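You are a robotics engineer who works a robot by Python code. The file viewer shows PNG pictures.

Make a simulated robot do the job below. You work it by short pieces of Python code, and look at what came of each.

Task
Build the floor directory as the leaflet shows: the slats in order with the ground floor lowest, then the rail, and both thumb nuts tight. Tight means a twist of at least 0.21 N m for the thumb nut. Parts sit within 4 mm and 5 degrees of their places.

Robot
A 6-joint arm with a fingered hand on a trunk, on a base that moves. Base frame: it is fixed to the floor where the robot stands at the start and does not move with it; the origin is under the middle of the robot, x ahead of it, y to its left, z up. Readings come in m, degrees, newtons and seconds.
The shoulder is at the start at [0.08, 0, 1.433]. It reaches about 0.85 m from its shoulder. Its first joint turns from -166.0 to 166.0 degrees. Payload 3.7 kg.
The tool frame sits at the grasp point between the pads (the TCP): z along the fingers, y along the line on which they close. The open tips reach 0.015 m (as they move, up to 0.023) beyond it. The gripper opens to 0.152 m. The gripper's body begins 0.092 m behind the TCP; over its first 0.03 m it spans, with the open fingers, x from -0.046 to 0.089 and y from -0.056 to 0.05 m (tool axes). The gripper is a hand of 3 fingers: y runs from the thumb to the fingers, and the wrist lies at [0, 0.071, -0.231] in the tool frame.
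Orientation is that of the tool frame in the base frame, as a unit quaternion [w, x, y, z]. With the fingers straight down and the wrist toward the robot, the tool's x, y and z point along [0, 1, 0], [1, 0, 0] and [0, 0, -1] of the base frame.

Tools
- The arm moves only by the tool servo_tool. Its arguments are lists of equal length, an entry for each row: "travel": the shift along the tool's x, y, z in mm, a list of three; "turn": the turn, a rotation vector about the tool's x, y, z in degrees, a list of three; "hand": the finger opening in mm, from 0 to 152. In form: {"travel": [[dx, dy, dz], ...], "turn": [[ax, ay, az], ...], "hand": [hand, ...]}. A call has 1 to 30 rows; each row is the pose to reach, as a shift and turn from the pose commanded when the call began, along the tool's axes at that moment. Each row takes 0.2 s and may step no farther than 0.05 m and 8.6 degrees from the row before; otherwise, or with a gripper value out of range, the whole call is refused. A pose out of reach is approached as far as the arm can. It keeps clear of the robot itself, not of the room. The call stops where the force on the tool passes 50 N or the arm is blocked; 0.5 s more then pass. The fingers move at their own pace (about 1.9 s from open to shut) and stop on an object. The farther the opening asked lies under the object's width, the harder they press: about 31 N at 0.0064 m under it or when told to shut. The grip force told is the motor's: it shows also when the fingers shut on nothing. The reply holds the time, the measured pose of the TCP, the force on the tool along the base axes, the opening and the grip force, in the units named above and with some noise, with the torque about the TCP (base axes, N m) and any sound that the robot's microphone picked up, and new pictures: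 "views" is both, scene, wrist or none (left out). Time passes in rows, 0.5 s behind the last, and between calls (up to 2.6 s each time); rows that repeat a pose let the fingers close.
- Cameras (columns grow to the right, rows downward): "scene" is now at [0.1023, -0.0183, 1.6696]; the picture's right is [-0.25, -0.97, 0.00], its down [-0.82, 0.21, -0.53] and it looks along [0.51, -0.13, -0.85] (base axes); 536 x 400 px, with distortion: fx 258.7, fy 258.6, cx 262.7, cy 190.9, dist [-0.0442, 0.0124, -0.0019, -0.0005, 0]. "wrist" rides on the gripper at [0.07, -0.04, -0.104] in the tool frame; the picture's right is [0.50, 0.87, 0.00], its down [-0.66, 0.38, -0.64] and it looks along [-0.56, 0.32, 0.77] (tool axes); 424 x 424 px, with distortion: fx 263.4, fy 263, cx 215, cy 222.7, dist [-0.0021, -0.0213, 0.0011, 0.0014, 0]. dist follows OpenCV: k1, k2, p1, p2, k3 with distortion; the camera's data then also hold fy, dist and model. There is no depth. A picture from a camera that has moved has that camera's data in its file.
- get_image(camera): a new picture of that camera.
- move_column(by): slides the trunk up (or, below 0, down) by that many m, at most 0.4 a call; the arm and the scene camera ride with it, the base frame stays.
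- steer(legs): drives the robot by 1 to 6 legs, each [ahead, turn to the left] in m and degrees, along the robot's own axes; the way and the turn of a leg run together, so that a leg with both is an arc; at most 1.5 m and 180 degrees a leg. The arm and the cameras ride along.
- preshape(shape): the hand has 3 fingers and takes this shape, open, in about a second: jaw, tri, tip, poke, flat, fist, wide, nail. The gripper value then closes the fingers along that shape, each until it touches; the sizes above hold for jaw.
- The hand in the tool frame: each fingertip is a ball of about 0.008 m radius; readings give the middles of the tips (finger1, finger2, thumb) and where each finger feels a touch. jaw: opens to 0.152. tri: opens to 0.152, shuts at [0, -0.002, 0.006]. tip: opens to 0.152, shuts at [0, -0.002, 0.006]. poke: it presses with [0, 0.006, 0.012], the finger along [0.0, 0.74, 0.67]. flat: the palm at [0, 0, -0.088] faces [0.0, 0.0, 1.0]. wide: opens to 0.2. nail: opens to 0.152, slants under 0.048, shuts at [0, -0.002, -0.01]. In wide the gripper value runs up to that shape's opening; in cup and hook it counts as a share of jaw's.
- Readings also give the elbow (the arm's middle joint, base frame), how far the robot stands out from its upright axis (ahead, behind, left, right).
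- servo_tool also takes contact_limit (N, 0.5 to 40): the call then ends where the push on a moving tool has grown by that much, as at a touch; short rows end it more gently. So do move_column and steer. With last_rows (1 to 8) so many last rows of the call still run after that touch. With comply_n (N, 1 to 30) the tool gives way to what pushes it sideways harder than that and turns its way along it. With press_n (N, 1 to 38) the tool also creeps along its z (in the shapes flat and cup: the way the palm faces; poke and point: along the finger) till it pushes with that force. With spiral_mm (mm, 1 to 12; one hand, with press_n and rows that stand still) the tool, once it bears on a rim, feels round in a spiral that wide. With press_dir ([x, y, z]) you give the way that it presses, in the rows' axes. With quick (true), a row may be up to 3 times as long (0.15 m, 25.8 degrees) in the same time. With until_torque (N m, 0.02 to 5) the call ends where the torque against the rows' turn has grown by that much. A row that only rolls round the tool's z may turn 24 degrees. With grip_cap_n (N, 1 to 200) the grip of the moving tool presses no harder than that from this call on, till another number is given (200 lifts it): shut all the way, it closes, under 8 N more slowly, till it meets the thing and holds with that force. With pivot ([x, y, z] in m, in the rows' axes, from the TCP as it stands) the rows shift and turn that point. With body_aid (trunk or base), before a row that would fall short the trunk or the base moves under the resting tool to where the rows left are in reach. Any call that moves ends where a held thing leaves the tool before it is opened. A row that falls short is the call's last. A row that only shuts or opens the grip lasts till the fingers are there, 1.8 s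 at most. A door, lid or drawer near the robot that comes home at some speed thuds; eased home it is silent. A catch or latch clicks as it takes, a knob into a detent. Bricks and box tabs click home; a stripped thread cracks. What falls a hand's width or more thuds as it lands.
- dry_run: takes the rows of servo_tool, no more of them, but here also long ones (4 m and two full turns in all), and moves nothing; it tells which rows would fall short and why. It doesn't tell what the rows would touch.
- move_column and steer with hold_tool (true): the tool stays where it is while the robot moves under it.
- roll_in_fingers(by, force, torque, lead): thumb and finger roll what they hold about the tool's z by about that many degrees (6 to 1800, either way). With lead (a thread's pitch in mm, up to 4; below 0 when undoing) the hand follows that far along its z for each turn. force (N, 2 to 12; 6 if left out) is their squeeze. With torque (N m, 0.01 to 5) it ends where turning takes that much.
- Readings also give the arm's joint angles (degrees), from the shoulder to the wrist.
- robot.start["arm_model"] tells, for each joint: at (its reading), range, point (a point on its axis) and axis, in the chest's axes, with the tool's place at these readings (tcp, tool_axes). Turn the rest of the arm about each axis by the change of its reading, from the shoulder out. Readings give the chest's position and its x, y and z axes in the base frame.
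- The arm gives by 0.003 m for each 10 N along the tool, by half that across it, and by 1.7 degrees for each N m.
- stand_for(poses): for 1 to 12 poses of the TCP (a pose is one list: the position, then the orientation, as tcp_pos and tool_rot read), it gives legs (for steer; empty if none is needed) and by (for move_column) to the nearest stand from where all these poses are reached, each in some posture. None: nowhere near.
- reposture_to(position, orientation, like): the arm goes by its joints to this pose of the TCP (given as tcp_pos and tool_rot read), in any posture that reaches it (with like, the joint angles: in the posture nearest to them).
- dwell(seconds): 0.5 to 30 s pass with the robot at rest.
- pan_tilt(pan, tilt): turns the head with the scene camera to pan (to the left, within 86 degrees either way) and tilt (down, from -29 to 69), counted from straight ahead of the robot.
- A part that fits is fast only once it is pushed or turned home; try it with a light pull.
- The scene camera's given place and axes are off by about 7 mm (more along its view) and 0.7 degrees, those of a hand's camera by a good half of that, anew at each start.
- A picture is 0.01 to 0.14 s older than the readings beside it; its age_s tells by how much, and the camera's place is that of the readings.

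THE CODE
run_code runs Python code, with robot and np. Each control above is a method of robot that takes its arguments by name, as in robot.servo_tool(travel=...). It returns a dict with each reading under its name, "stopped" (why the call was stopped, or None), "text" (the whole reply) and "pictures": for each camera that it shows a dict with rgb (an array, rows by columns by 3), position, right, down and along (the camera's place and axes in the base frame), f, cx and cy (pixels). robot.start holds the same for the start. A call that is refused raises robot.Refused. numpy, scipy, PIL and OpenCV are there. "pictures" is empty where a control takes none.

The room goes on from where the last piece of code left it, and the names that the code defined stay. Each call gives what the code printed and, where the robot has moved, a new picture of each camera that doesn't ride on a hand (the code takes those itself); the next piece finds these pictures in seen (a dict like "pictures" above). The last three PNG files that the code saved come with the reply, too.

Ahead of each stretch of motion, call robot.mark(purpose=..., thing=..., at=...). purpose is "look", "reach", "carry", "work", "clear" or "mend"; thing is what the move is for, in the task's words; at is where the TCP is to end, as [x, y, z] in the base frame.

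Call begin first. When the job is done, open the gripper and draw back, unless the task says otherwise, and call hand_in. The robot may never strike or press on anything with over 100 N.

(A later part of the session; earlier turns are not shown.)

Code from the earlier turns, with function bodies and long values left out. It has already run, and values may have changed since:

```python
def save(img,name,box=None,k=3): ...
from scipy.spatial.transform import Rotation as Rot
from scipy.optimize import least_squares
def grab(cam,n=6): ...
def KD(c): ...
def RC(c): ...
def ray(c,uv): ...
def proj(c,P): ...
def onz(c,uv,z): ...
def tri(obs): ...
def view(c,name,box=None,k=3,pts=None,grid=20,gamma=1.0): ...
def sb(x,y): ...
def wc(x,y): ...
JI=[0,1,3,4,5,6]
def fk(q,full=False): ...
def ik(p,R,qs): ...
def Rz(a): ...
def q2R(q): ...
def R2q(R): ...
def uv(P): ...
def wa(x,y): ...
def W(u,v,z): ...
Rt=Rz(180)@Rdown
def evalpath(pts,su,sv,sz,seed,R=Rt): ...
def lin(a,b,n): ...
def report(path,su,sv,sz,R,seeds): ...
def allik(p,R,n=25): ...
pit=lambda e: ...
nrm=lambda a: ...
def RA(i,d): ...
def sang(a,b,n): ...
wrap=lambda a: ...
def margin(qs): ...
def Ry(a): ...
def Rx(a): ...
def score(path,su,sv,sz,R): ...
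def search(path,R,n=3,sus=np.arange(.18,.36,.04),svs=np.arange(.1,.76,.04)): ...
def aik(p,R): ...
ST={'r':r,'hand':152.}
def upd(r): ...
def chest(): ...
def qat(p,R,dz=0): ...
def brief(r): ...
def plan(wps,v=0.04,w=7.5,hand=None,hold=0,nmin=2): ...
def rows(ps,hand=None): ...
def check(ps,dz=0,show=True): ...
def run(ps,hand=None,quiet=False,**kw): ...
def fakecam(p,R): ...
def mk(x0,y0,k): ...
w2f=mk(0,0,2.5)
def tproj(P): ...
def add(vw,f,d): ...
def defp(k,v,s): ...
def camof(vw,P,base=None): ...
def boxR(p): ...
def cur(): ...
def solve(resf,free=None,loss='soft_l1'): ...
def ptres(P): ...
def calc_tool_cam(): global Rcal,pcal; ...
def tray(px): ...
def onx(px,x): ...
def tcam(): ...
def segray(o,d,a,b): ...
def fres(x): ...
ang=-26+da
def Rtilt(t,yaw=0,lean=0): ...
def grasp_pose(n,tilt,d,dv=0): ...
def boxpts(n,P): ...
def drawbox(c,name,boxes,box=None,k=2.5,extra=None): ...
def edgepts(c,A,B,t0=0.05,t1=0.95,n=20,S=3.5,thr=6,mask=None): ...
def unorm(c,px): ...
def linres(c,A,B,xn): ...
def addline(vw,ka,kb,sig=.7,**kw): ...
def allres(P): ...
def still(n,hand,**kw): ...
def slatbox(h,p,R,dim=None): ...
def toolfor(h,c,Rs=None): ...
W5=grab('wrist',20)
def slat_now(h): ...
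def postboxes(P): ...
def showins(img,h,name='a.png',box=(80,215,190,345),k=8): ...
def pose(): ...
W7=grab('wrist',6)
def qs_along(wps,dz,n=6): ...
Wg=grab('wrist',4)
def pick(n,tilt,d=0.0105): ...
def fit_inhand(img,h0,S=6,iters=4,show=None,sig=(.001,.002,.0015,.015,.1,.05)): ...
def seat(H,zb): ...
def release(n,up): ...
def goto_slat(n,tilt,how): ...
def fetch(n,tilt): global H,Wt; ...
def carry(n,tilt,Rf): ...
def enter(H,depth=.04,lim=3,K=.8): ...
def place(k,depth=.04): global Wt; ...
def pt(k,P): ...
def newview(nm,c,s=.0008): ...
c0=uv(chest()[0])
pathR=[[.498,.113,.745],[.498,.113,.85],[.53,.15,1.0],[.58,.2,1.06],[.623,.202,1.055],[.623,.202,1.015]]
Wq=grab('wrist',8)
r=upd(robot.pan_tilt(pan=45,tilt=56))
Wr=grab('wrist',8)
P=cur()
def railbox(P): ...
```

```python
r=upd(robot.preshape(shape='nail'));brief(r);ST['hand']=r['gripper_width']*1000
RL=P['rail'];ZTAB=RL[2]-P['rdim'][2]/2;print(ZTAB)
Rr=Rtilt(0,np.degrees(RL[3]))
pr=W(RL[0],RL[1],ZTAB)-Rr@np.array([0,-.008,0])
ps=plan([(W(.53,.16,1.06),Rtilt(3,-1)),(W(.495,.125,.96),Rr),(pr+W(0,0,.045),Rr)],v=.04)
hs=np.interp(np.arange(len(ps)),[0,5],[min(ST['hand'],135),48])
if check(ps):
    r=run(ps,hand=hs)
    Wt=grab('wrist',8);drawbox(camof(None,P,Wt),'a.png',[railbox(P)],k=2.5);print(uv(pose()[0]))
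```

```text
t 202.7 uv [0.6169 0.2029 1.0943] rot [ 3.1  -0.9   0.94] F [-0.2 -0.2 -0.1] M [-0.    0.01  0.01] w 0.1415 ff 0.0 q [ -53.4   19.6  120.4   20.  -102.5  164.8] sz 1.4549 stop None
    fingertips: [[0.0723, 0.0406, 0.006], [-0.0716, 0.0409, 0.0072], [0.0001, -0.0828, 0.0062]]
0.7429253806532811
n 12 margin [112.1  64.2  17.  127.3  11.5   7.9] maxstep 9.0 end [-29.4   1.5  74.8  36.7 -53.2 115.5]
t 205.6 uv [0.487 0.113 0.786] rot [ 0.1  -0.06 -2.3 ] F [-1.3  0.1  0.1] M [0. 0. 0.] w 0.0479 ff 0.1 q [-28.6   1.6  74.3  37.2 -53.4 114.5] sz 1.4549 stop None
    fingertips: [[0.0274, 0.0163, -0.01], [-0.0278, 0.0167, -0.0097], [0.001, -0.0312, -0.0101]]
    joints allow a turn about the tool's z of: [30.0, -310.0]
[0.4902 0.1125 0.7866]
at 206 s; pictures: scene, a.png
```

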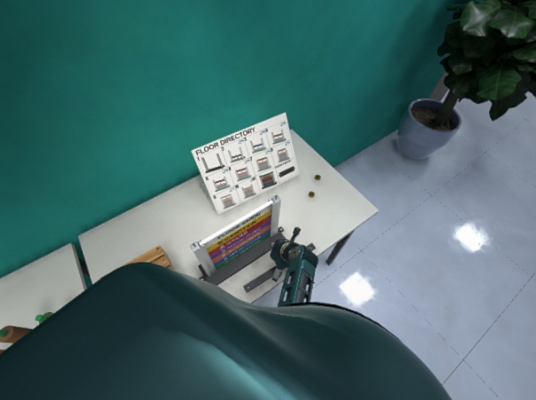

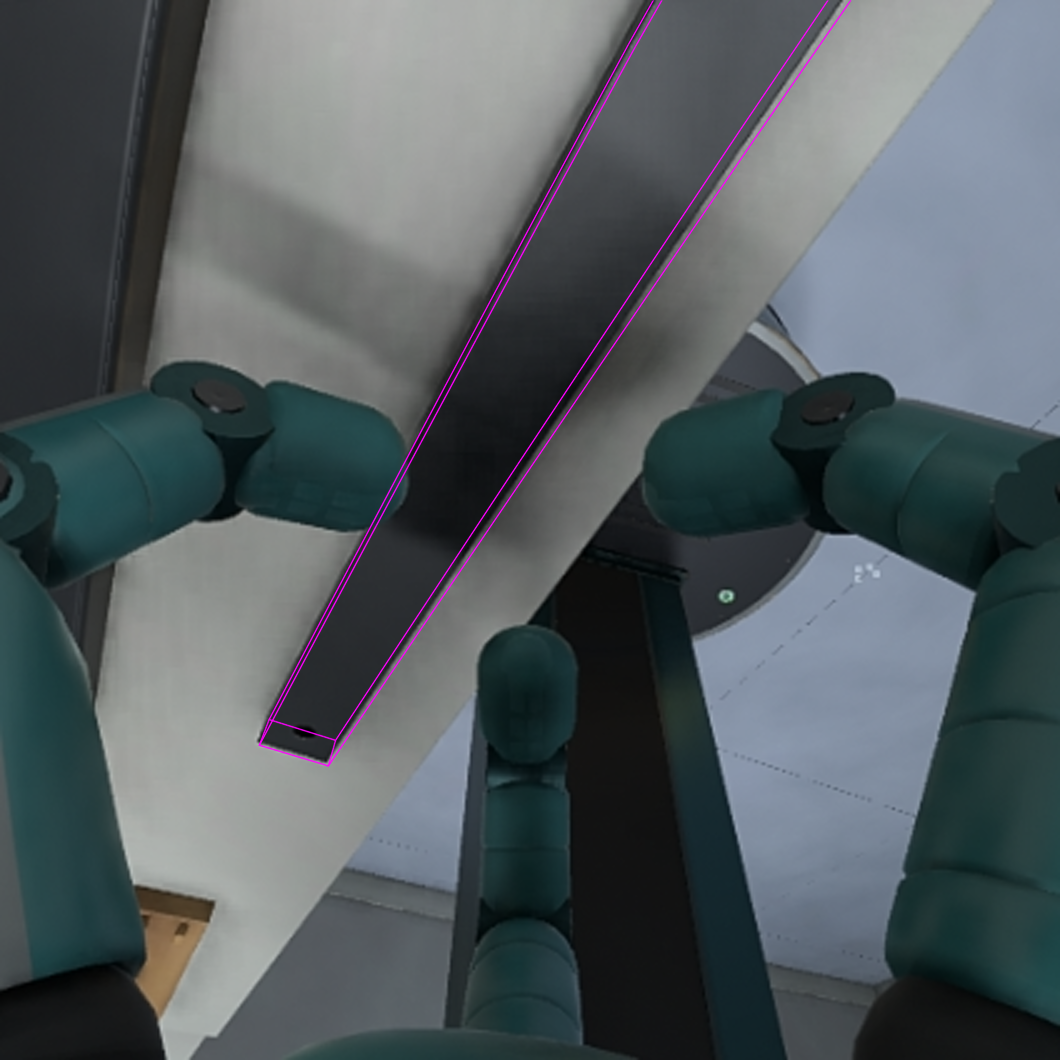

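```python
print('DIP',onx(w2f(220,395),.009),'PIP',onx(w2f(-20,470),.009))
pts=[w2f(*p) for p in [(275,381),(320,390),(365,404),(395,425),(408,465),(405,500),(375,526),(340,531),(300,526),(245,512)]]
def f1(x):
    r,z,sl,rho=x;e=np.array([0,-1.,0]);a=e*r+[0,0,z];b=a+0.03*(e*np.sin(sl)+np.array([0,0,-np.cos(sl)]))
    return [1000*(segray(pcal,tray(p),a,b)-rho) for p in pts]
s=least_squares(f1,[.033,-.01,1.3,.01],x_scale=[.001,.001,.02,.001]);print(s.x,np.degrees(s.x[2]),s.fun.round(1))
view(Wt,'a.png',(40,130,200,240),6,grid=10,gamma=.6,pts=proj(tcam(),ST['r']['fingertips']))
```

```text
DIP [ 0.009  -0.053  -0.0192] PIP [ 0.009  -0.066  -0.0483]
[ 0.0338 -0.0102  1.2495  0.0107] 71.58892973046316 [-0.4  0.3  0.2  0.1 -0.5  0.3  0.1 -0.1  0.2 -0.3]
at 206 s; pictures: a.png
```

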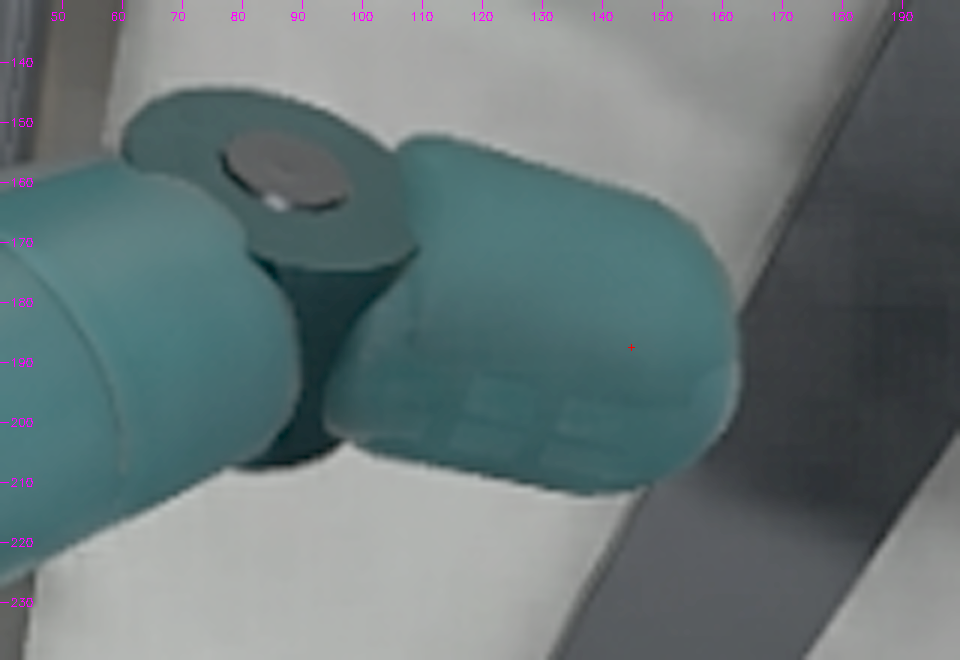

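```python
pr=W(RL[0]+.0007,RL[1],ZTAB)-Rr@np.array([0,-.0078,0])
p0,R0=pose()
ps=[(pr+W(0,0,z),Rr) for z in (.038,.030,.022,.016,.012,.009,.006,.004,.002,0,-.002,-.004,-.006)]
r=run(ps,contact_limit=2.5)
print(uv(pose()[0]))
Wt=grab('wrist',4);drawbox(camof(None,P,Wt),'a.png',[railbox(P)],k=2.2)
```

```text
t 209.4 uv [0.4894 0.1139 0.7389] rot [ 0.1  -0.06 -2.3 ] F [-0.2  0.2 -0.1] M [-0.01  0.04  0.02] w 0.0478 ff 0.1 q [-28.9   6.3  56.5  44.9 -43.2 103.2] sz 1.4549 stop stopped in row 13: the force on the tool changed by as much as was asked; the commanded pose now lies on the row's line, as far along as the tool got
    fingertips: [[0.0274, 0.0163, -0.01], [-0.0278, 0.0167, -0.0097], [0.001, -0.0312, -0.0101]]
    touch: [[0.023, 0.0141, -0.0024], -, -]
    joints allow a turn about the tool's z of: [30.0, -60.0]
    stopped in row 13: the force on the tool changed by as much as was asked; the commanded pose now lies on the row's line, as far along as the tool got
[0.4893 0.1145 0.7387]
at 209 s; pictures: scene, a.png
```

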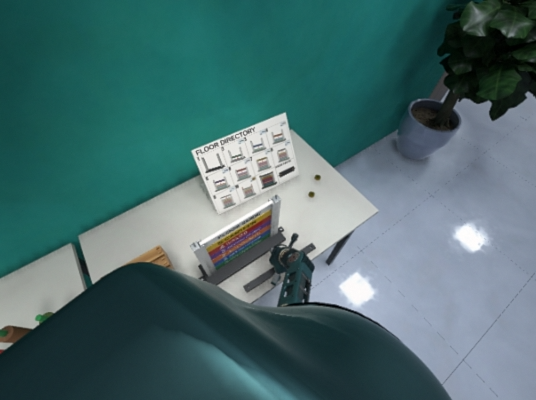

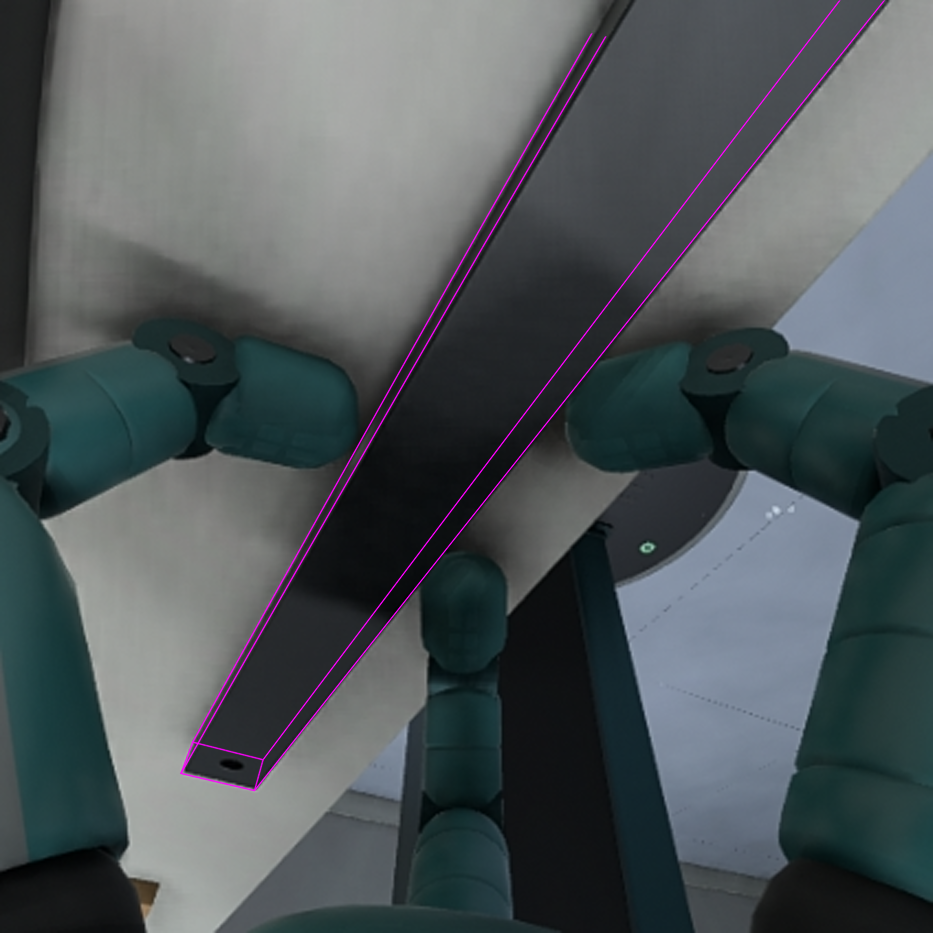

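```python
r=still(6,0,grip_cap_n=5,press_n=3)
print(uv(pose()[0]))
Wt=grab('wrist',4);drawbox(camof(None,P,Wt),'a.png',[railbox(P)],k=2.2)
```

```text
t 211.7 uv [0.4891 0.1136 0.7384] rot [-0.29  0.19 -1.73] F [ 1.1 -0.2  0.5] M [ 0.   -0.01 -0.03] w 0.0369 ff 5.4 q [-29.    6.4  56.4  44.7 -43.2 102.7] sz 1.4549 stop None
    mean force: [-0.4, 0.77, 3.01]
    fingertips: [[0.0176, 0.0099, -0.012], [-0.0148, 0.0098, -0.0104], [-0.0003, -0.0303, -0.0093]]
    touch: [-, [-0.0132, 0.0022, -0.0059], [0.0001, -0.0239, -0.0089]]
    joints allow a turn about the tool's z of: [30.0, -60.0]
[0.4899 0.1142 0.7382]
at 212 s; pictures: scene, a.png
```

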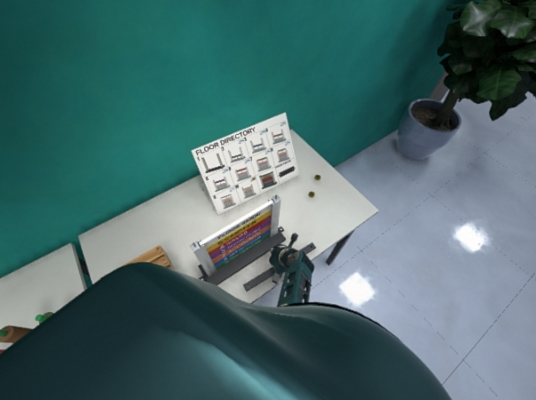

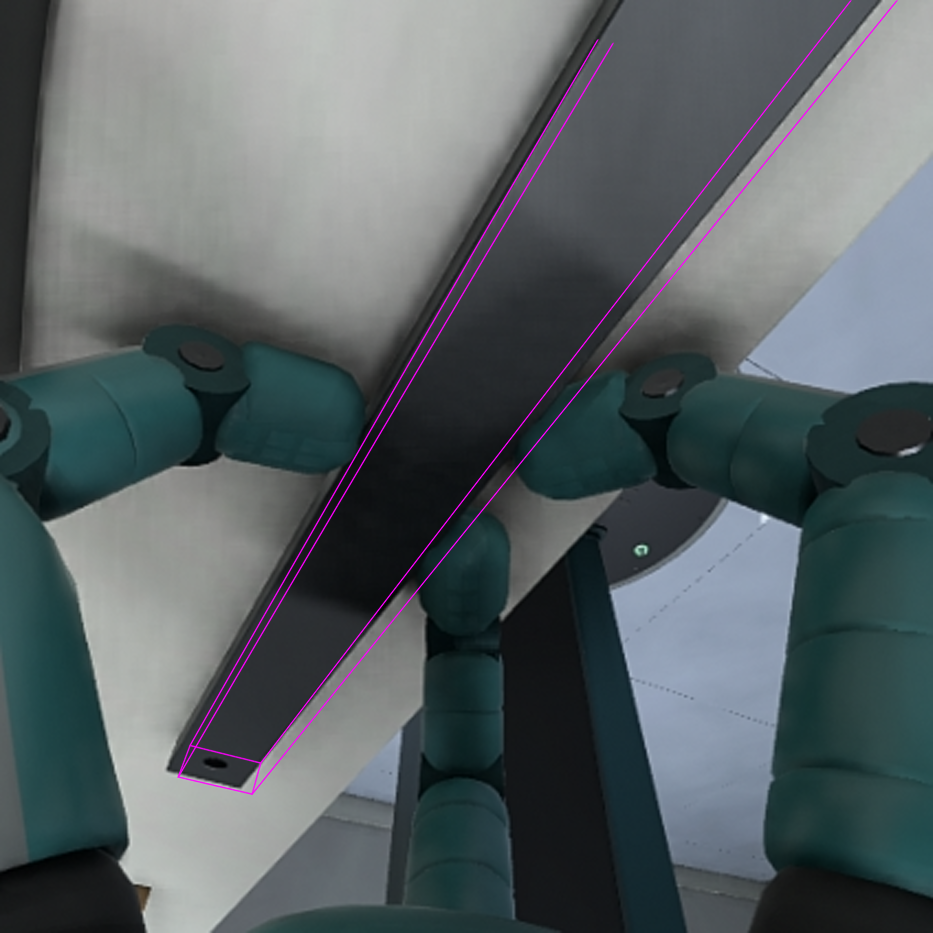

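```python
robot.mark(purpose='carry',thing='rail',at=list(W(.613,.202,1.012)))
Wr0=Wt;pr0=pose()
p,R=pose()
r=run([(p+W(0,0,z),R) for z in(.003,.008,.015,.023,.030,.034,.034,.034)],hand=0)
Wt=grab('wrist',8);view(Wt,'a.png',None,2.2);view(seen['scene'],'b.png',(180,170,340,320),5) 
```

```text
t 213.8 uv [0.4885 0.114  0.7713] rot [-0.29  0.19 -1.73] F [-0.2  0.4 -2. ] M [-0.    0.05 -0.03] w 0.0368 ff 4.7 q [-29.1   2.7  69.5  38.7 -50.3 111.5] sz 1.4549 stop None
    mean force: [-0.31, -0.07, -0.94]
    fingertips: [[0.0174, 0.01, -0.0119], [-0.0148, 0.0098, -0.0104], [0.0005, -0.0305, -0.0099]]
    touch: [[0.0178, 0.0031, -0.0112], [-0.014, 0.0016, -0.0079], [-0.0001, -0.0246, -0.0097]]
    joints allow a turn about the tool's z of: [30.0, -110.0]
at 214 s; pictures: scene, a.png, b.png
```

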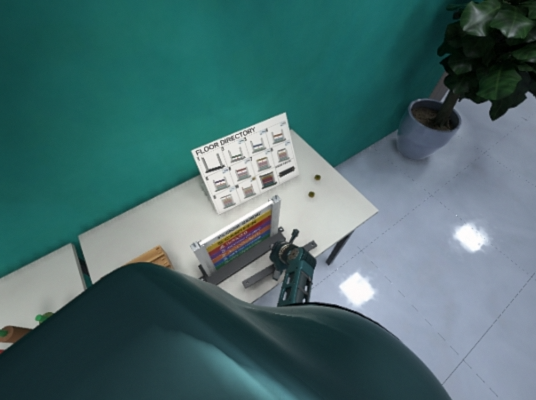

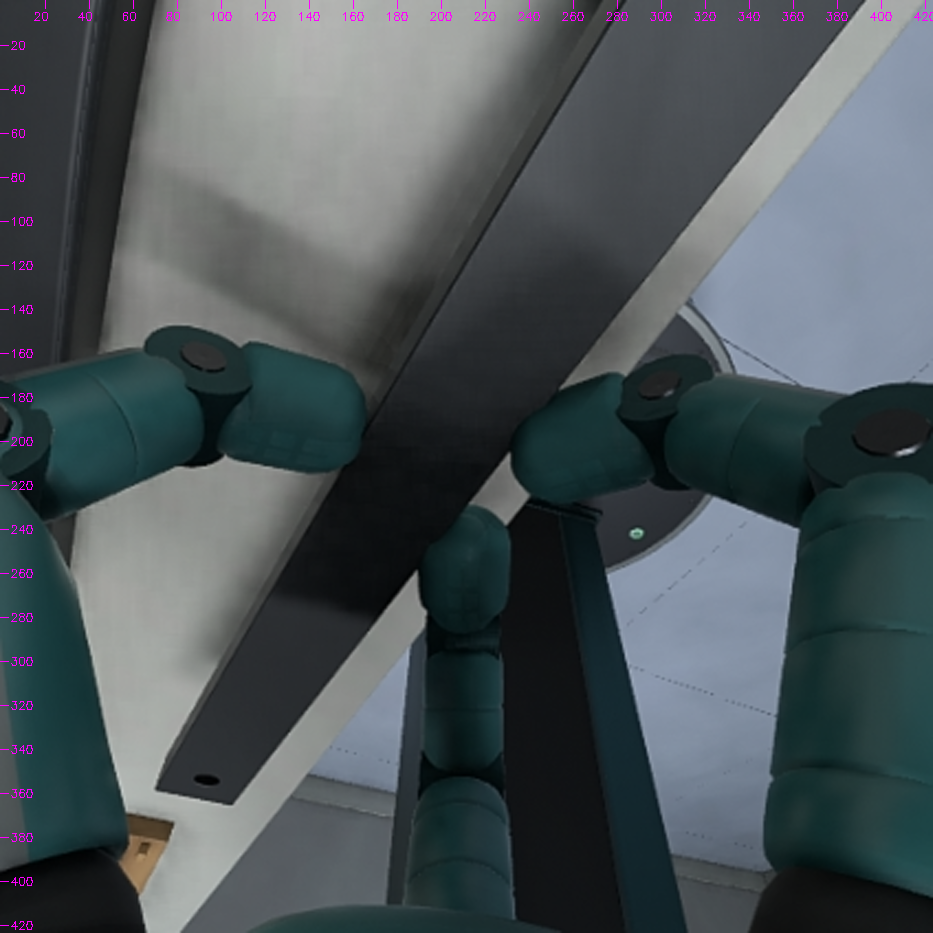

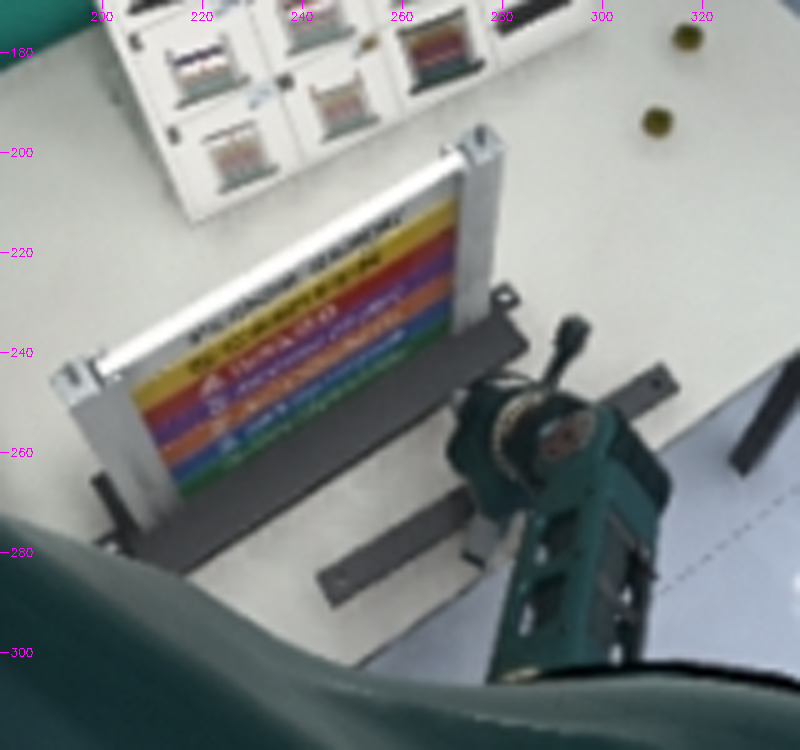

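```python
RD=np.array([.0256,.315,.0105]);HS=.1426
def railk(h,p=np.zeros(3),R=np.eye(3),rd=None):
    c,Rs,k=slatbox(h,p,R,RD if rd is None else rd);return c,Rs,k
def holept(h,sg,top=1,p=np.zeros(3),R=np.eye(3),rd=None):
    rd=RD if rd is None else rd
    c,Rs,k=railk(h,p,R,rd);return c+Rs@np.array([0,sg*HS,top*rd[2]/2])
def darkblob(img,px,rad=9):
    g=img['rgb'].astype(float).mean(2);x,y=int(round(px[0])),int(round(px[1]))
    sub=g[y-4:y+5,x-rad:x+rad+1];bg=np.median(sub);w=np.clip((bg-sub)/(bg-sub.min())-.3,0,None)
    yy,xx=np.mgrid[y-4:y+5,x-rad:x+rad+1];return np.array([(w*xx).sum(),(w*yy).sum()])/w.sum()
def fit_rail(img,h0,sig,manual,hole,freeW=False,show=None):
    c=dict(img);c['position']=pcal;c['right'],c['down'],c['along']=Rcal.T
    x0=np.r_[h0,RD];sg=np.r_[sig,[.001,.003,.001] if freeW else [1e-5]*3];x=x0.copy()
    hp=darkblob(img,hole)
    def fit(lines,x):
        def f(x):
            cc,Rs,k=railk(x[:6],rd=x[6:])
            r=np.concatenate([linres(c,k(*a),k(*b),xn)/s for a,b,xn,s in lines]+[(proj(c,holept(x[:6],1,rd=x[6:]))[0]-hp)/.25])
            r=np.sign(r)*np.sqrt(2*(np.sqrt(1+r*r)-1));return np.r_[r,(x-x0)/sg]
        s=least_squares(f,x,x_scale=np.minimum(sg,.001));return s.x,s
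    if manual: x,s=fit([(a,b,unorm(c,px),1.) for a,b,px in manual],x)
    for it in range(3):
        cc,Rs,k=railk(x[:6],rd=x[6:]);lines=[];n=0
        for a,b,t0,t1,m,s_ in [((1,-1,1),(1,1,1),.28,.46,8,1.),((1,-1,1),(1,1,1),.58,.9,8,1.),((-1,-1,1),(-1,1,1),.28,.44,10,.6),((-1,-1,1),(-1,1,1),.62,.97,14,.6),((-1,1,1),(1,1,1),.2,.8,5,.5),((1,-1,-1),(1,1,-1),.25,.44,8,.7),((1,-1,-1),(1,1,-1),.62,.97,10,.7)]:
            e=edgepts(c,k(*a),k(*b),t0,t1,m,S=2 if manual or it else 4,thr=2)
            if len(e): lines.append((a,b,unorm(c,e),s_));n+=len(e)
        x,s=fit(lines,x)
    cc,Rs,k=railk(x[:6],rd=x[6:])
    if show: drawbox(c,show,[[k(a,b,d) for a in(-1,1) for b in(-1,1) for d in(-1,1)]],box=(50,0,424,400),k=2.6,extra=[holept(x[:6],1,rd=x[6:])])
    print('rail',x[:3],np.degrees(x[3:6]).round(2),x[6:],'n',n,'rms %.2f'%np.sqrt(np.mean(s.fun**2)),'holeL(tool)',holept(x[:6],1,-1,rd=x[6:]))
    return x
f22=mk(0,0,2.2)
p_,R_=pr0
Rs_=Rz(ang+np.degrees(RL[3]));h0=np.r_[0,-.011,-.0028-.00525,Rot.from_matrix(Rt@R_.T@Rs_).as_rotvec()];print(h0)
man=[((1,-1,1),(1,1,1),[f22(167,769),f22(626,0)]),((-1,-1,1),(-1,1,1),[f22(242,787),f22(880,0)]),((-1,1,1),(1,1,1),[f22(175,771),f22(235,785)])]
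x=fit_rail(Wr0,h0,[.002,.003,.0007,.003,.01,.03],man,f22(215,763),True,'a.png')
RD=x[6:].copy();HR0=x[:6].copy()
man=[((1,-1,1),(1,1,1),[f22(157,789),f22(627,0)]),((-1,-1,1),(-1,1,1),[f22(233,805),f22(866,0)]),((-1,1,1),(1,1,1),[f22(165,791),f22(225,803)]),((1,-1,-1),(1,1,-1),[f22(165,757),f22(598,0)])]
HR=fit_rail(Wt,HR0,[.0005,.003,.0015,.05,.1,.03],man,f22(206,779),False,'b.png')[:6]
```

```text
[ 0.     -0.011  -0.008   0.0047 -0.0019 -0.0051]
rail [-0.0004 -0.0101 -0.0083] [ 0.26 -0.68 -1.06] [0.026  0.3151 0.0121] n 60 rms 0.45 holeL(tool) [-0.143  -0.0128 -0.0029]
rail [-0.0005 -0.01   -0.0071] [ 3.07 -2.81 -1.64] [0.026  0.3151 0.0121] n 61 rms 0.47 holeL(tool) [-0.1432 -0.0142 -0.0088]
at 214 s; pictures: a.png, b.png
```

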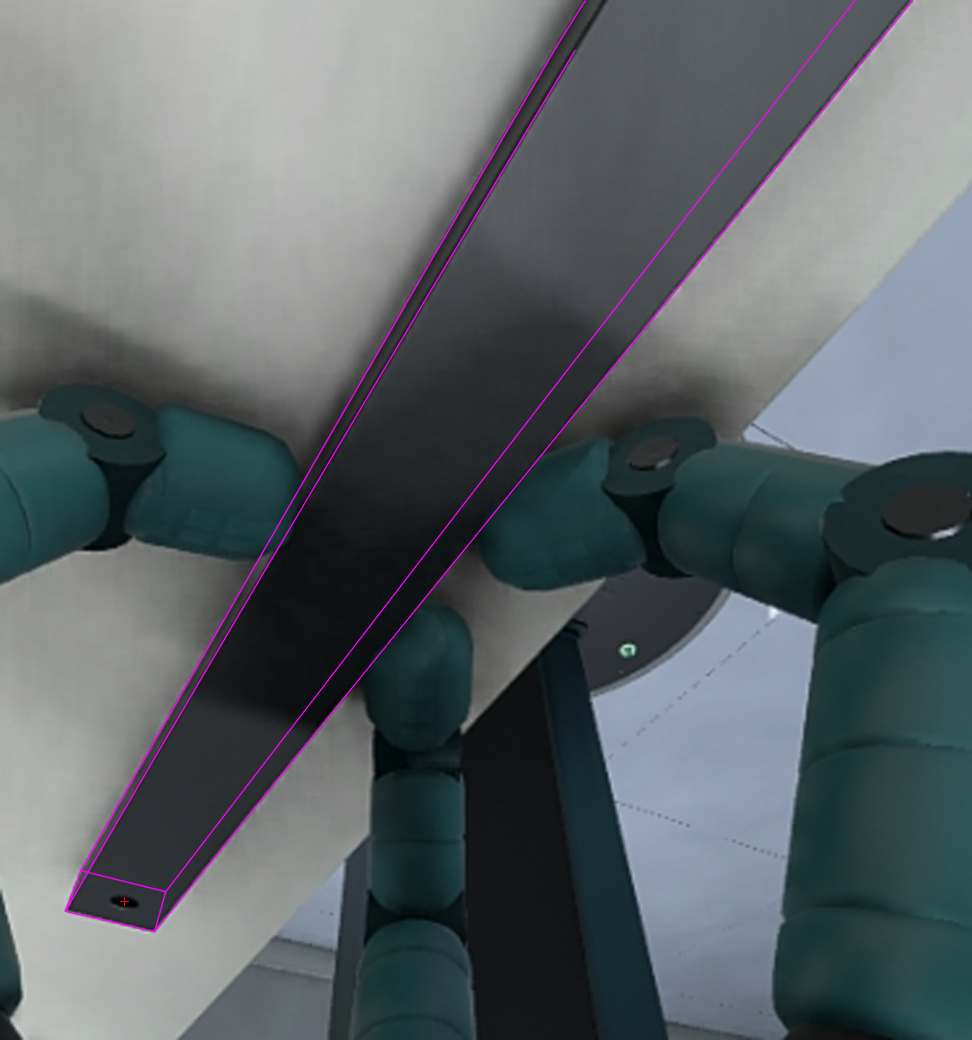

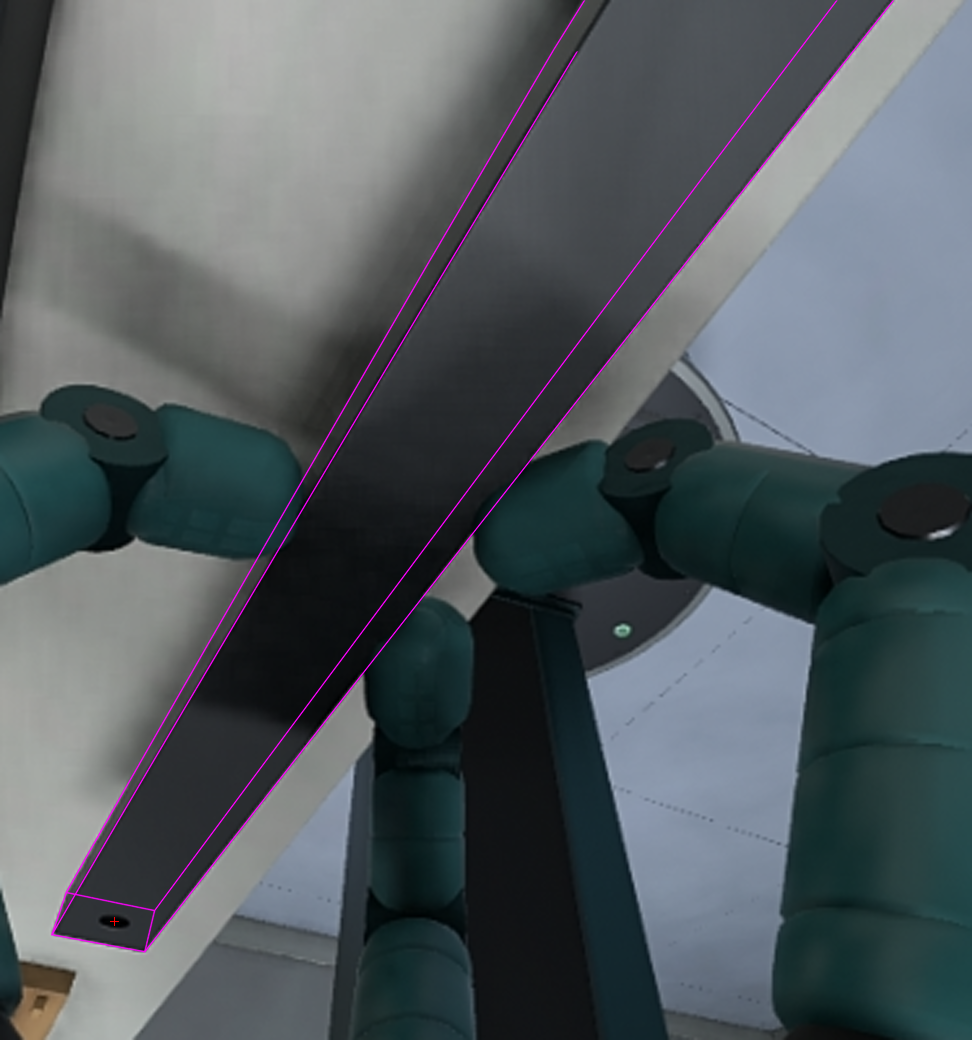

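```python
FU,FV=P['base'][:2];ZT=1.015;ZS=1.038
p,R=toolfor(HR,[FU,FV,ZS+.006+.012])
p0,R0=pose()
ps=plan([(p0+W(0,.003,.06),R0),(W(.505,.15,.96),Rtilt(0,0)),(W(.545,.19,1.05),R),(W(.59,.2,1.058),R),(p,R)],v=.028,w=4)
if check(ps):
    r=run(ps,hand=0)
    Wt=grab('wrist',10);St=grab('scene',12)
    HR=fit_rail(Wt,HR,[.0005,.003,.0015,.05,.1,.03],None,proj(tcam(),holept(HR,1))[0],False,'a.png')[:6]
    drawbox(camof(None,P,Wt),'b.png',postboxes(P)[:1]+[boxpts('base',P)],box=(50,0,300,400),k=3)
    view(St,'c.png',(180,160,320,270),7,grid=10)
    pp,RR=pose();print('L',uv(holept(HR,1,-1,pp,RR))-[FU,FV+HS,ZS],'R',uv(holept(HR,-1,-1,pp,RR))-[FU,FV-HS,ZS])
```

```text
n 15 margin [106.1  63.2  18.9 127.3  14.   11.6] maxstep 7.6 end [-57.9  15.6 116.   11.7 -95.8 160.4]
t 217.3 uv [0.6105 0.2004 1.0497] rot [-2.91  2.68  1.42] F [ 0.1 -1.1 -1.1] M [-0.01  0.03 -0.03] w 0.0365 ff 5.0 q [-57.3  15.2 116.5  12.1 -96.  160.4] sz 1.4549 stop None
    fingertips: [[0.0174, 0.01, -0.0119], [-0.0148, 0.0098, -0.0104], [0.0005, -0.0305, -0.0099]]
    touch: [[0.0168, 0.003, -0.0106], [-0.0142, 0.0021, -0.0089], [-0.0006, -0.0246, -0.0099]]
    joints allow a turn about the tool's z of: [10.0, -50.0]
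rail [-0.0006 -0.0107 -0.0087] [ 3.45 -6.66 -1.56] [0.026  0.3151 0.0121] n 60 rms 0.83 holeL(tool) [-0.1433 -0.0148 -0.0114]
L [0.0026 0.0001 0.0158] R [0.0012 0.0001 0.0125]
at 217 s; pictures: scene, a.png, b.png, c.png
```

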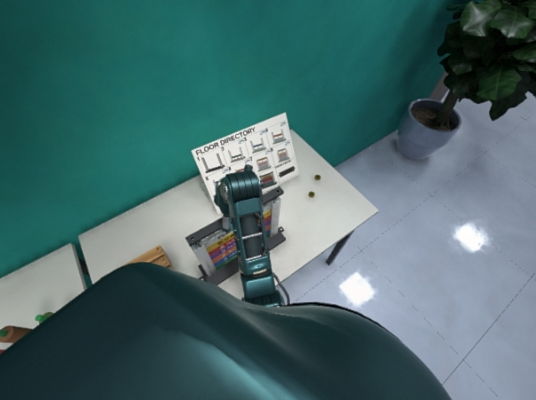

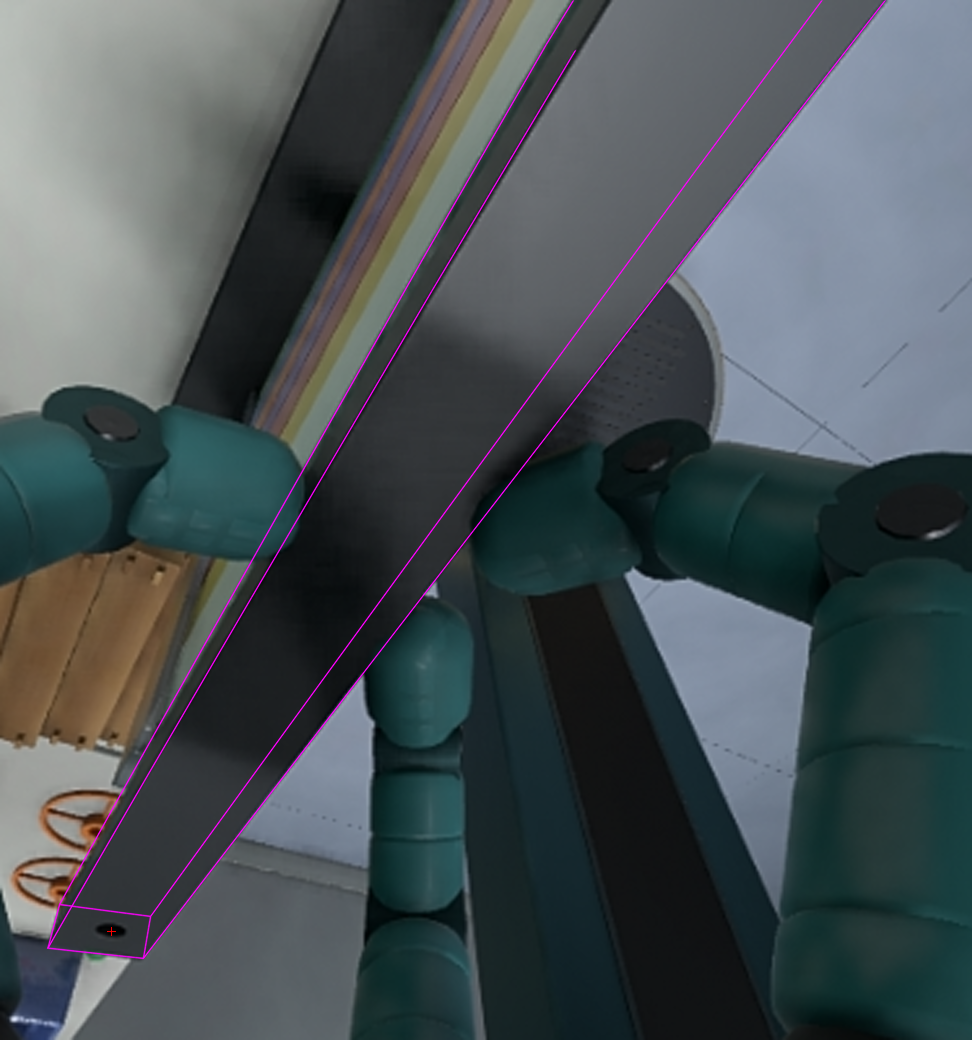

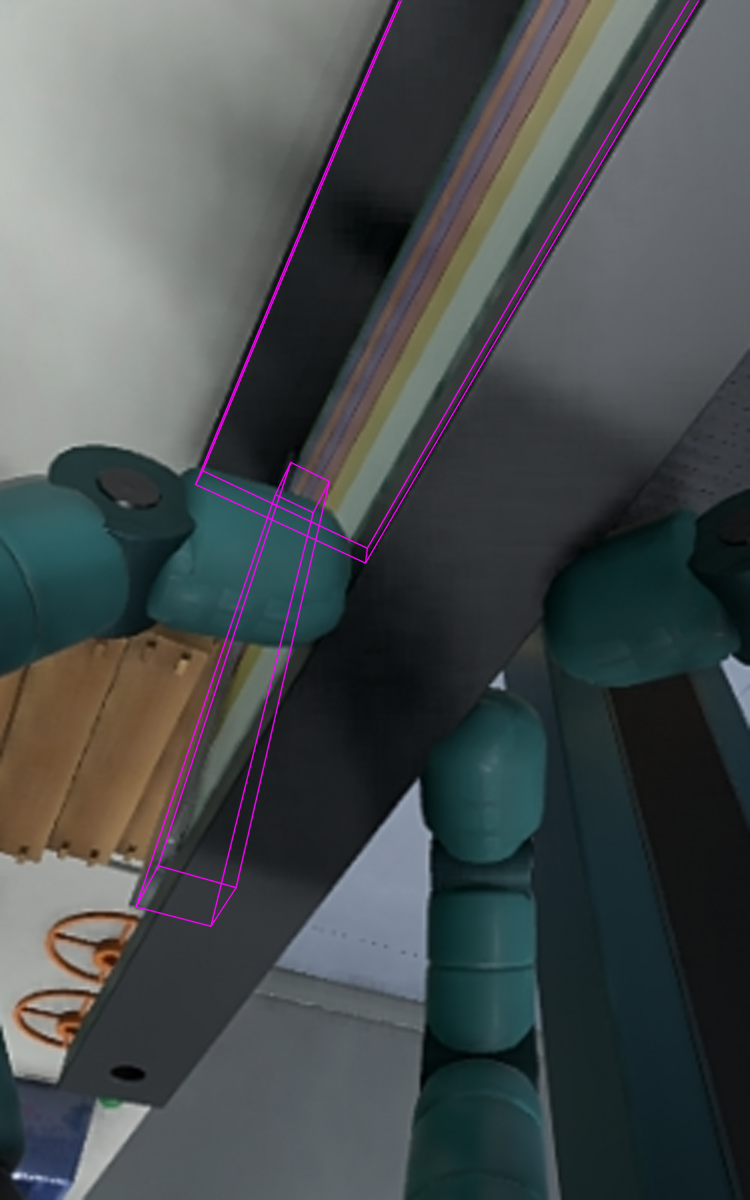

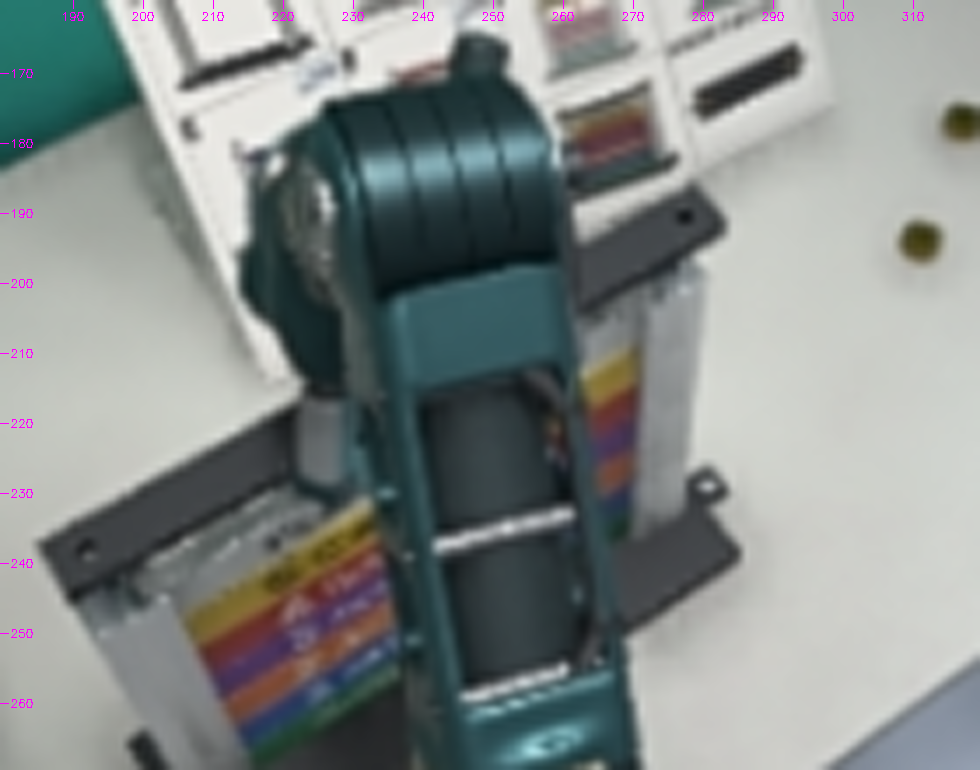

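```python
Wh=Wt
view(Wh,'a.png',(55,260,135,380),10,grid=10,gamma=.7)
view(St,'b.png',(255,178,295,248),14,grid=10)
view(St,'c.png',(178,225,228,285),16,grid=10)
```

```text
at 217 s; pictures: a.png, b.png, c.png
```

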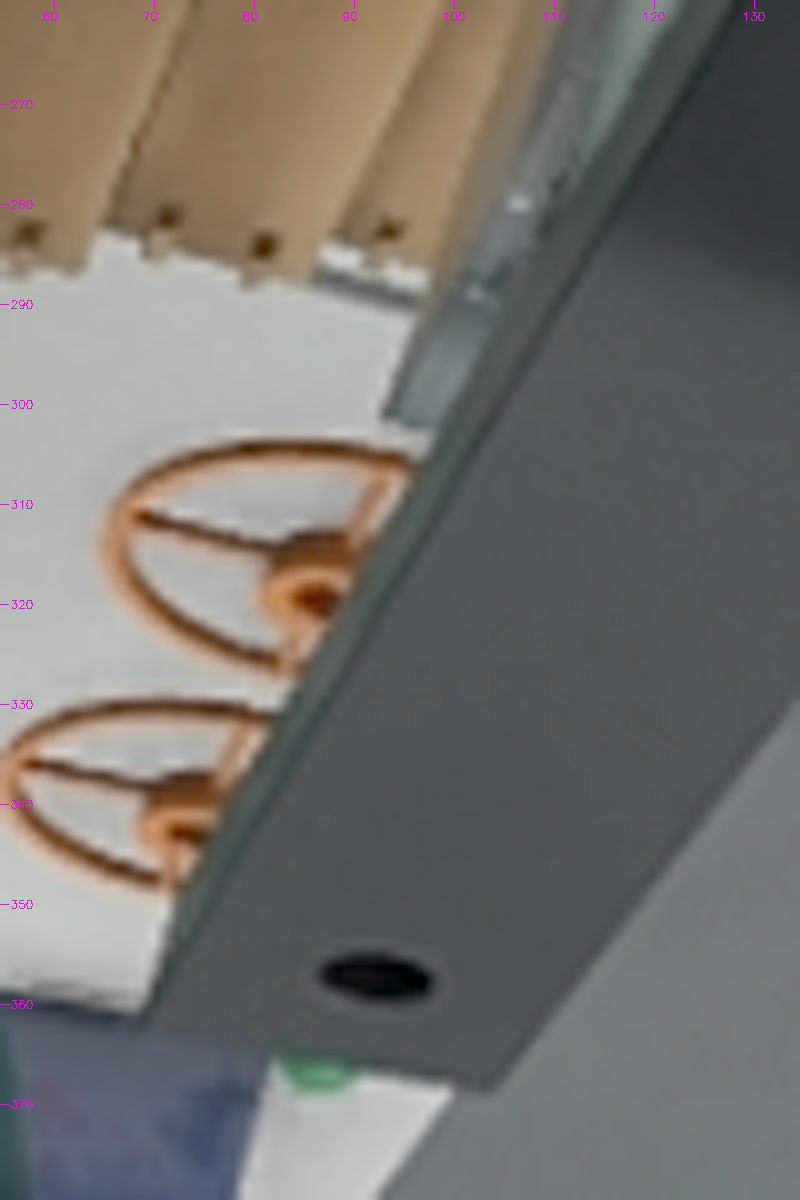

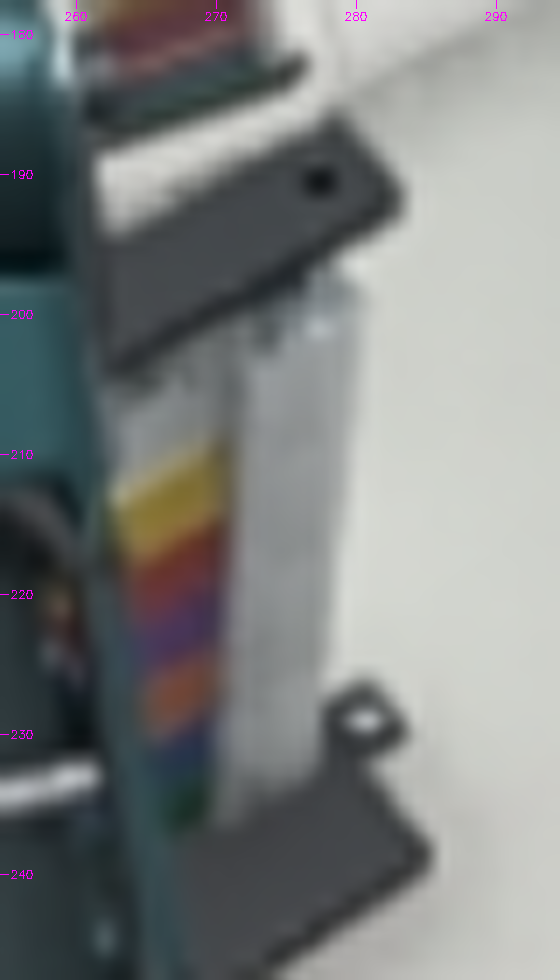

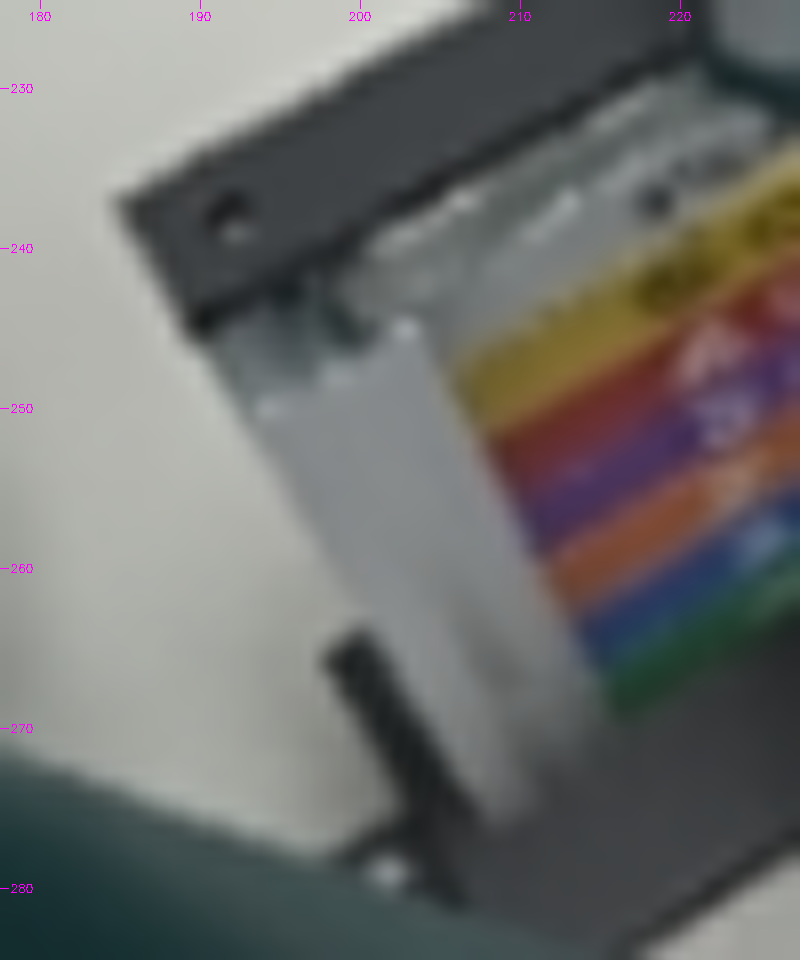

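```python
def register(c,pts,lines,sig=[.0015]*3+[.003]*3):
    def cam(m):
        d=dict(c);R=RC(c);d['position']=c['position']+R@m[:3];d['right'],d['down'],d['along']=(R@Rot.from_rotvec(m[3:]).as_matrix()).T;return d
    def f(m):
        d=cam(m);r=[(proj(d,X)[0]-np.array(px))/s for X,px,s in pts]+[linres(d,A,B,xn)/s for A,B,xn,s in lines]
        r=np.concatenate(r);r=np.sign(r)*np.sqrt(2*(np.sqrt(1+r*r)-1));return np.r_[r,m/np.array(sig)]
    s=least_squares(f,np.zeros(6),x_scale=.001);d=cam(s.x)
    print('reg shift',uv(d['position']-c['position']),'rot',np.degrees(uv(RC(c)@s.x[3:])).round(2),[(proj(d,X)[0]-np.array(px)).round(1).tolist() for X,px,_ in pts])
    return d
def frame_lines(c):
    L=[]
    def ad(A,B,s,**kw):
        e=edgepts(c,A,B,**kw)
        if len(e): L.append((A,B,unorm(c,e),s))
    ad(pt(('base',1,-1,1),P),pt(('base',1,1,1),P),1.5,t0=.35,t1=.9,n=14,S=2.5,thr=8)
    return L
def tool_from_cam(c):
    R=RC(c)@Rcal.T;return c['position']-R@pcal,R
def railoff(pp,RR,h):
    L=uv(holept(h,1,-1,pp,RR))-[FU,FV+HS,ZS];R_=uv(holept(h,-1,-1,pp,RR))-[FU,FV-HS,ZS]
    print('hole-stud L',(L*1e3).round(1),'R',(R_*1e3).round(1),'roll %.1f'%np.degrees(np.arcsin(uv(railk(h,pp,RR)[1][:,2])[0])));return L,R_
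f=mk(55,260,10);cw=camof(None,P,Wh)
cw2=register(cw,[(pt(('co',1,1),P),f(381,418),.4),(pt(('ci',1,1),P),f(462,290),.7),(pt(('lip',1,1),P),f(516,203),.7)],frame_lines(cw))
railoff(*tool_from_cam(cw),HR);railoff(*tool_from_cam(cw2),HR)
fb=mk(255,178,14);fc=mk(178,225,16)
tabL=pt('tabL',P);tabR=W(2*FU-uv(tabL)[0],2*FV-uv(tabL)[1],tabL[2]);print(uv(tabL))
cs=register(St,[(tabL,fc(387,873),.4),(tabR,fb(363,720),.4),(pt(('base',1,1,1),P),fc(318,657),.6),(pt(('base',-1,-1,1),P),fb(437,852),.6),(pt(('co',-1,1),P),fc(255,413),.5),(pt(('lip',-1,1),P),fc(408,330),.5),(pt(('co',-1,-1),P),fb(370,295),.6),(pt(('ci',-1,-1),P),fb(320,328),.8)],[],sig=[.007]*3+[.012]*3)
pp,RR=tool_from_cam(cw2)
for sg,px in((1,fc(229,216)),(-1,fb(319,181))):
    X=holept(HR,sg,1,pp,RR);print(sg,(uv(onz(cs,px,X[2]))-uv(X))*1e3, 'per mm z',uv(ray(cs,px))[:2]/ray(cs,px)[2])
```

```text
reg shift [-0.0011 -0.0003 -0.0003] rot [0.   0.16 0.02] [[0.2, 0.4], [-0.6, -0.5], [-0.1, -0.8]]
hole-stud L [ 2.6  0.1 15.8] R [ 1.2  0.1 12.5] roll -4.0
hole-stud L [ 1.2 -0.2 15.6] R [-0.2 -0.2 12.2] roll -3.8
[0.6224 0.3831 0.7464]
reg shift [-0.0034  0.0015  0.0097] rot [-0.26  0.04  0.27] [[-0.3, 0.6], [0.2, -0.3], [0.2, -0.3], [0.1, -0.0], [-0.6, 0.5], [0.7, -1.0], [0.4, -0.2], [-1.5, 0.7]]
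1 [-0.8179 -2.6019  0.    ] per mm z [-0.5273  0.0092]
-1 [-2.5472  2.2759  0.    ] per mm z [-0.5198  0.4457]
at 217 s; pictures: none, as the robot has not moved
```

```python
def move_delta(pt_,Rt_,p_des,R_des,fr=1.0):
    """true pose (pt_,Rt_) is to become (p_des,R_des): gives the same shift for the reported pose"""
    p0,R0=pose();return p0+(p_des-pt_)*fr,R_des@Rt_.T@R0
hq=HR.copy();hq[4]=np.radians(-5.5)
pd,Rd=toolfor(hq,[FU,FV,ZS+.006+.003])
p1,R1=move_delta(pp,RR,pd,Rd)
ps=plan([(p1,R1)],v=.004,w=1.2);check(ps);r=run(ps,hand=0)
Wh=grab('wrist',10)
HR=fit_rail(Wh,HR,[.0005,.003,.0015,.05,.1,.03],None,proj(tcam(),holept(HR,1))[0],False,'a.png')[:6]
cw=camof(None,P,Wh);railoff(*tool_from_cam(cw),HR)
view(Wh,'b.png',(55,260,135,380),10,grid=10,gamma=.7,pts=proj(cw,[pt((k,1,1),P) for k in('co','ci','lip')]))
```

```text
n 4 margin [105.2  81.8  31.5 152.6  19.2  11.2] maxstep 1.0 end [-58.8  16.2 113.1  10.  -95.7 160.4]
t 218.6 uv [0.6111 0.1991 1.0395] rot [-3.79  5.15  1.89] F [-0.4 -0.1 -1.5] M [0.01 0.02 0.01] w 0.0367 ff 5.4 q [-58.2  15.5 113.9  10.4 -95.8 159.6] sz 1.4549 stop None
    fingertips: [[0.0174, 0.01, -0.0119], [-0.0148, 0.0098, -0.0104], [0.0005, -0.0305, -0.0099]]
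    touch: [[0.0173, 0.0025, -0.0103], [-0.0143, 0.0017, -0.0089], [0.0002, -0.0239, -0.0098]]
    joints allow a turn about the tool's z of: [10.0, -50.0]
rail [-0.0006 -0.0104 -0.0081] [ 4.64 -6.99 -1.79] [0.026  0.3151 0.0121] n 62 rms 0.67 holeL(tool) [-0.1431 -0.0149 -0.0139]
hole-stud L [-0.6  0.7  6.2] R [-0.6  0.8  1.1] roll -1.8
at 219 s; pictures: scene, a.png, b.png
```

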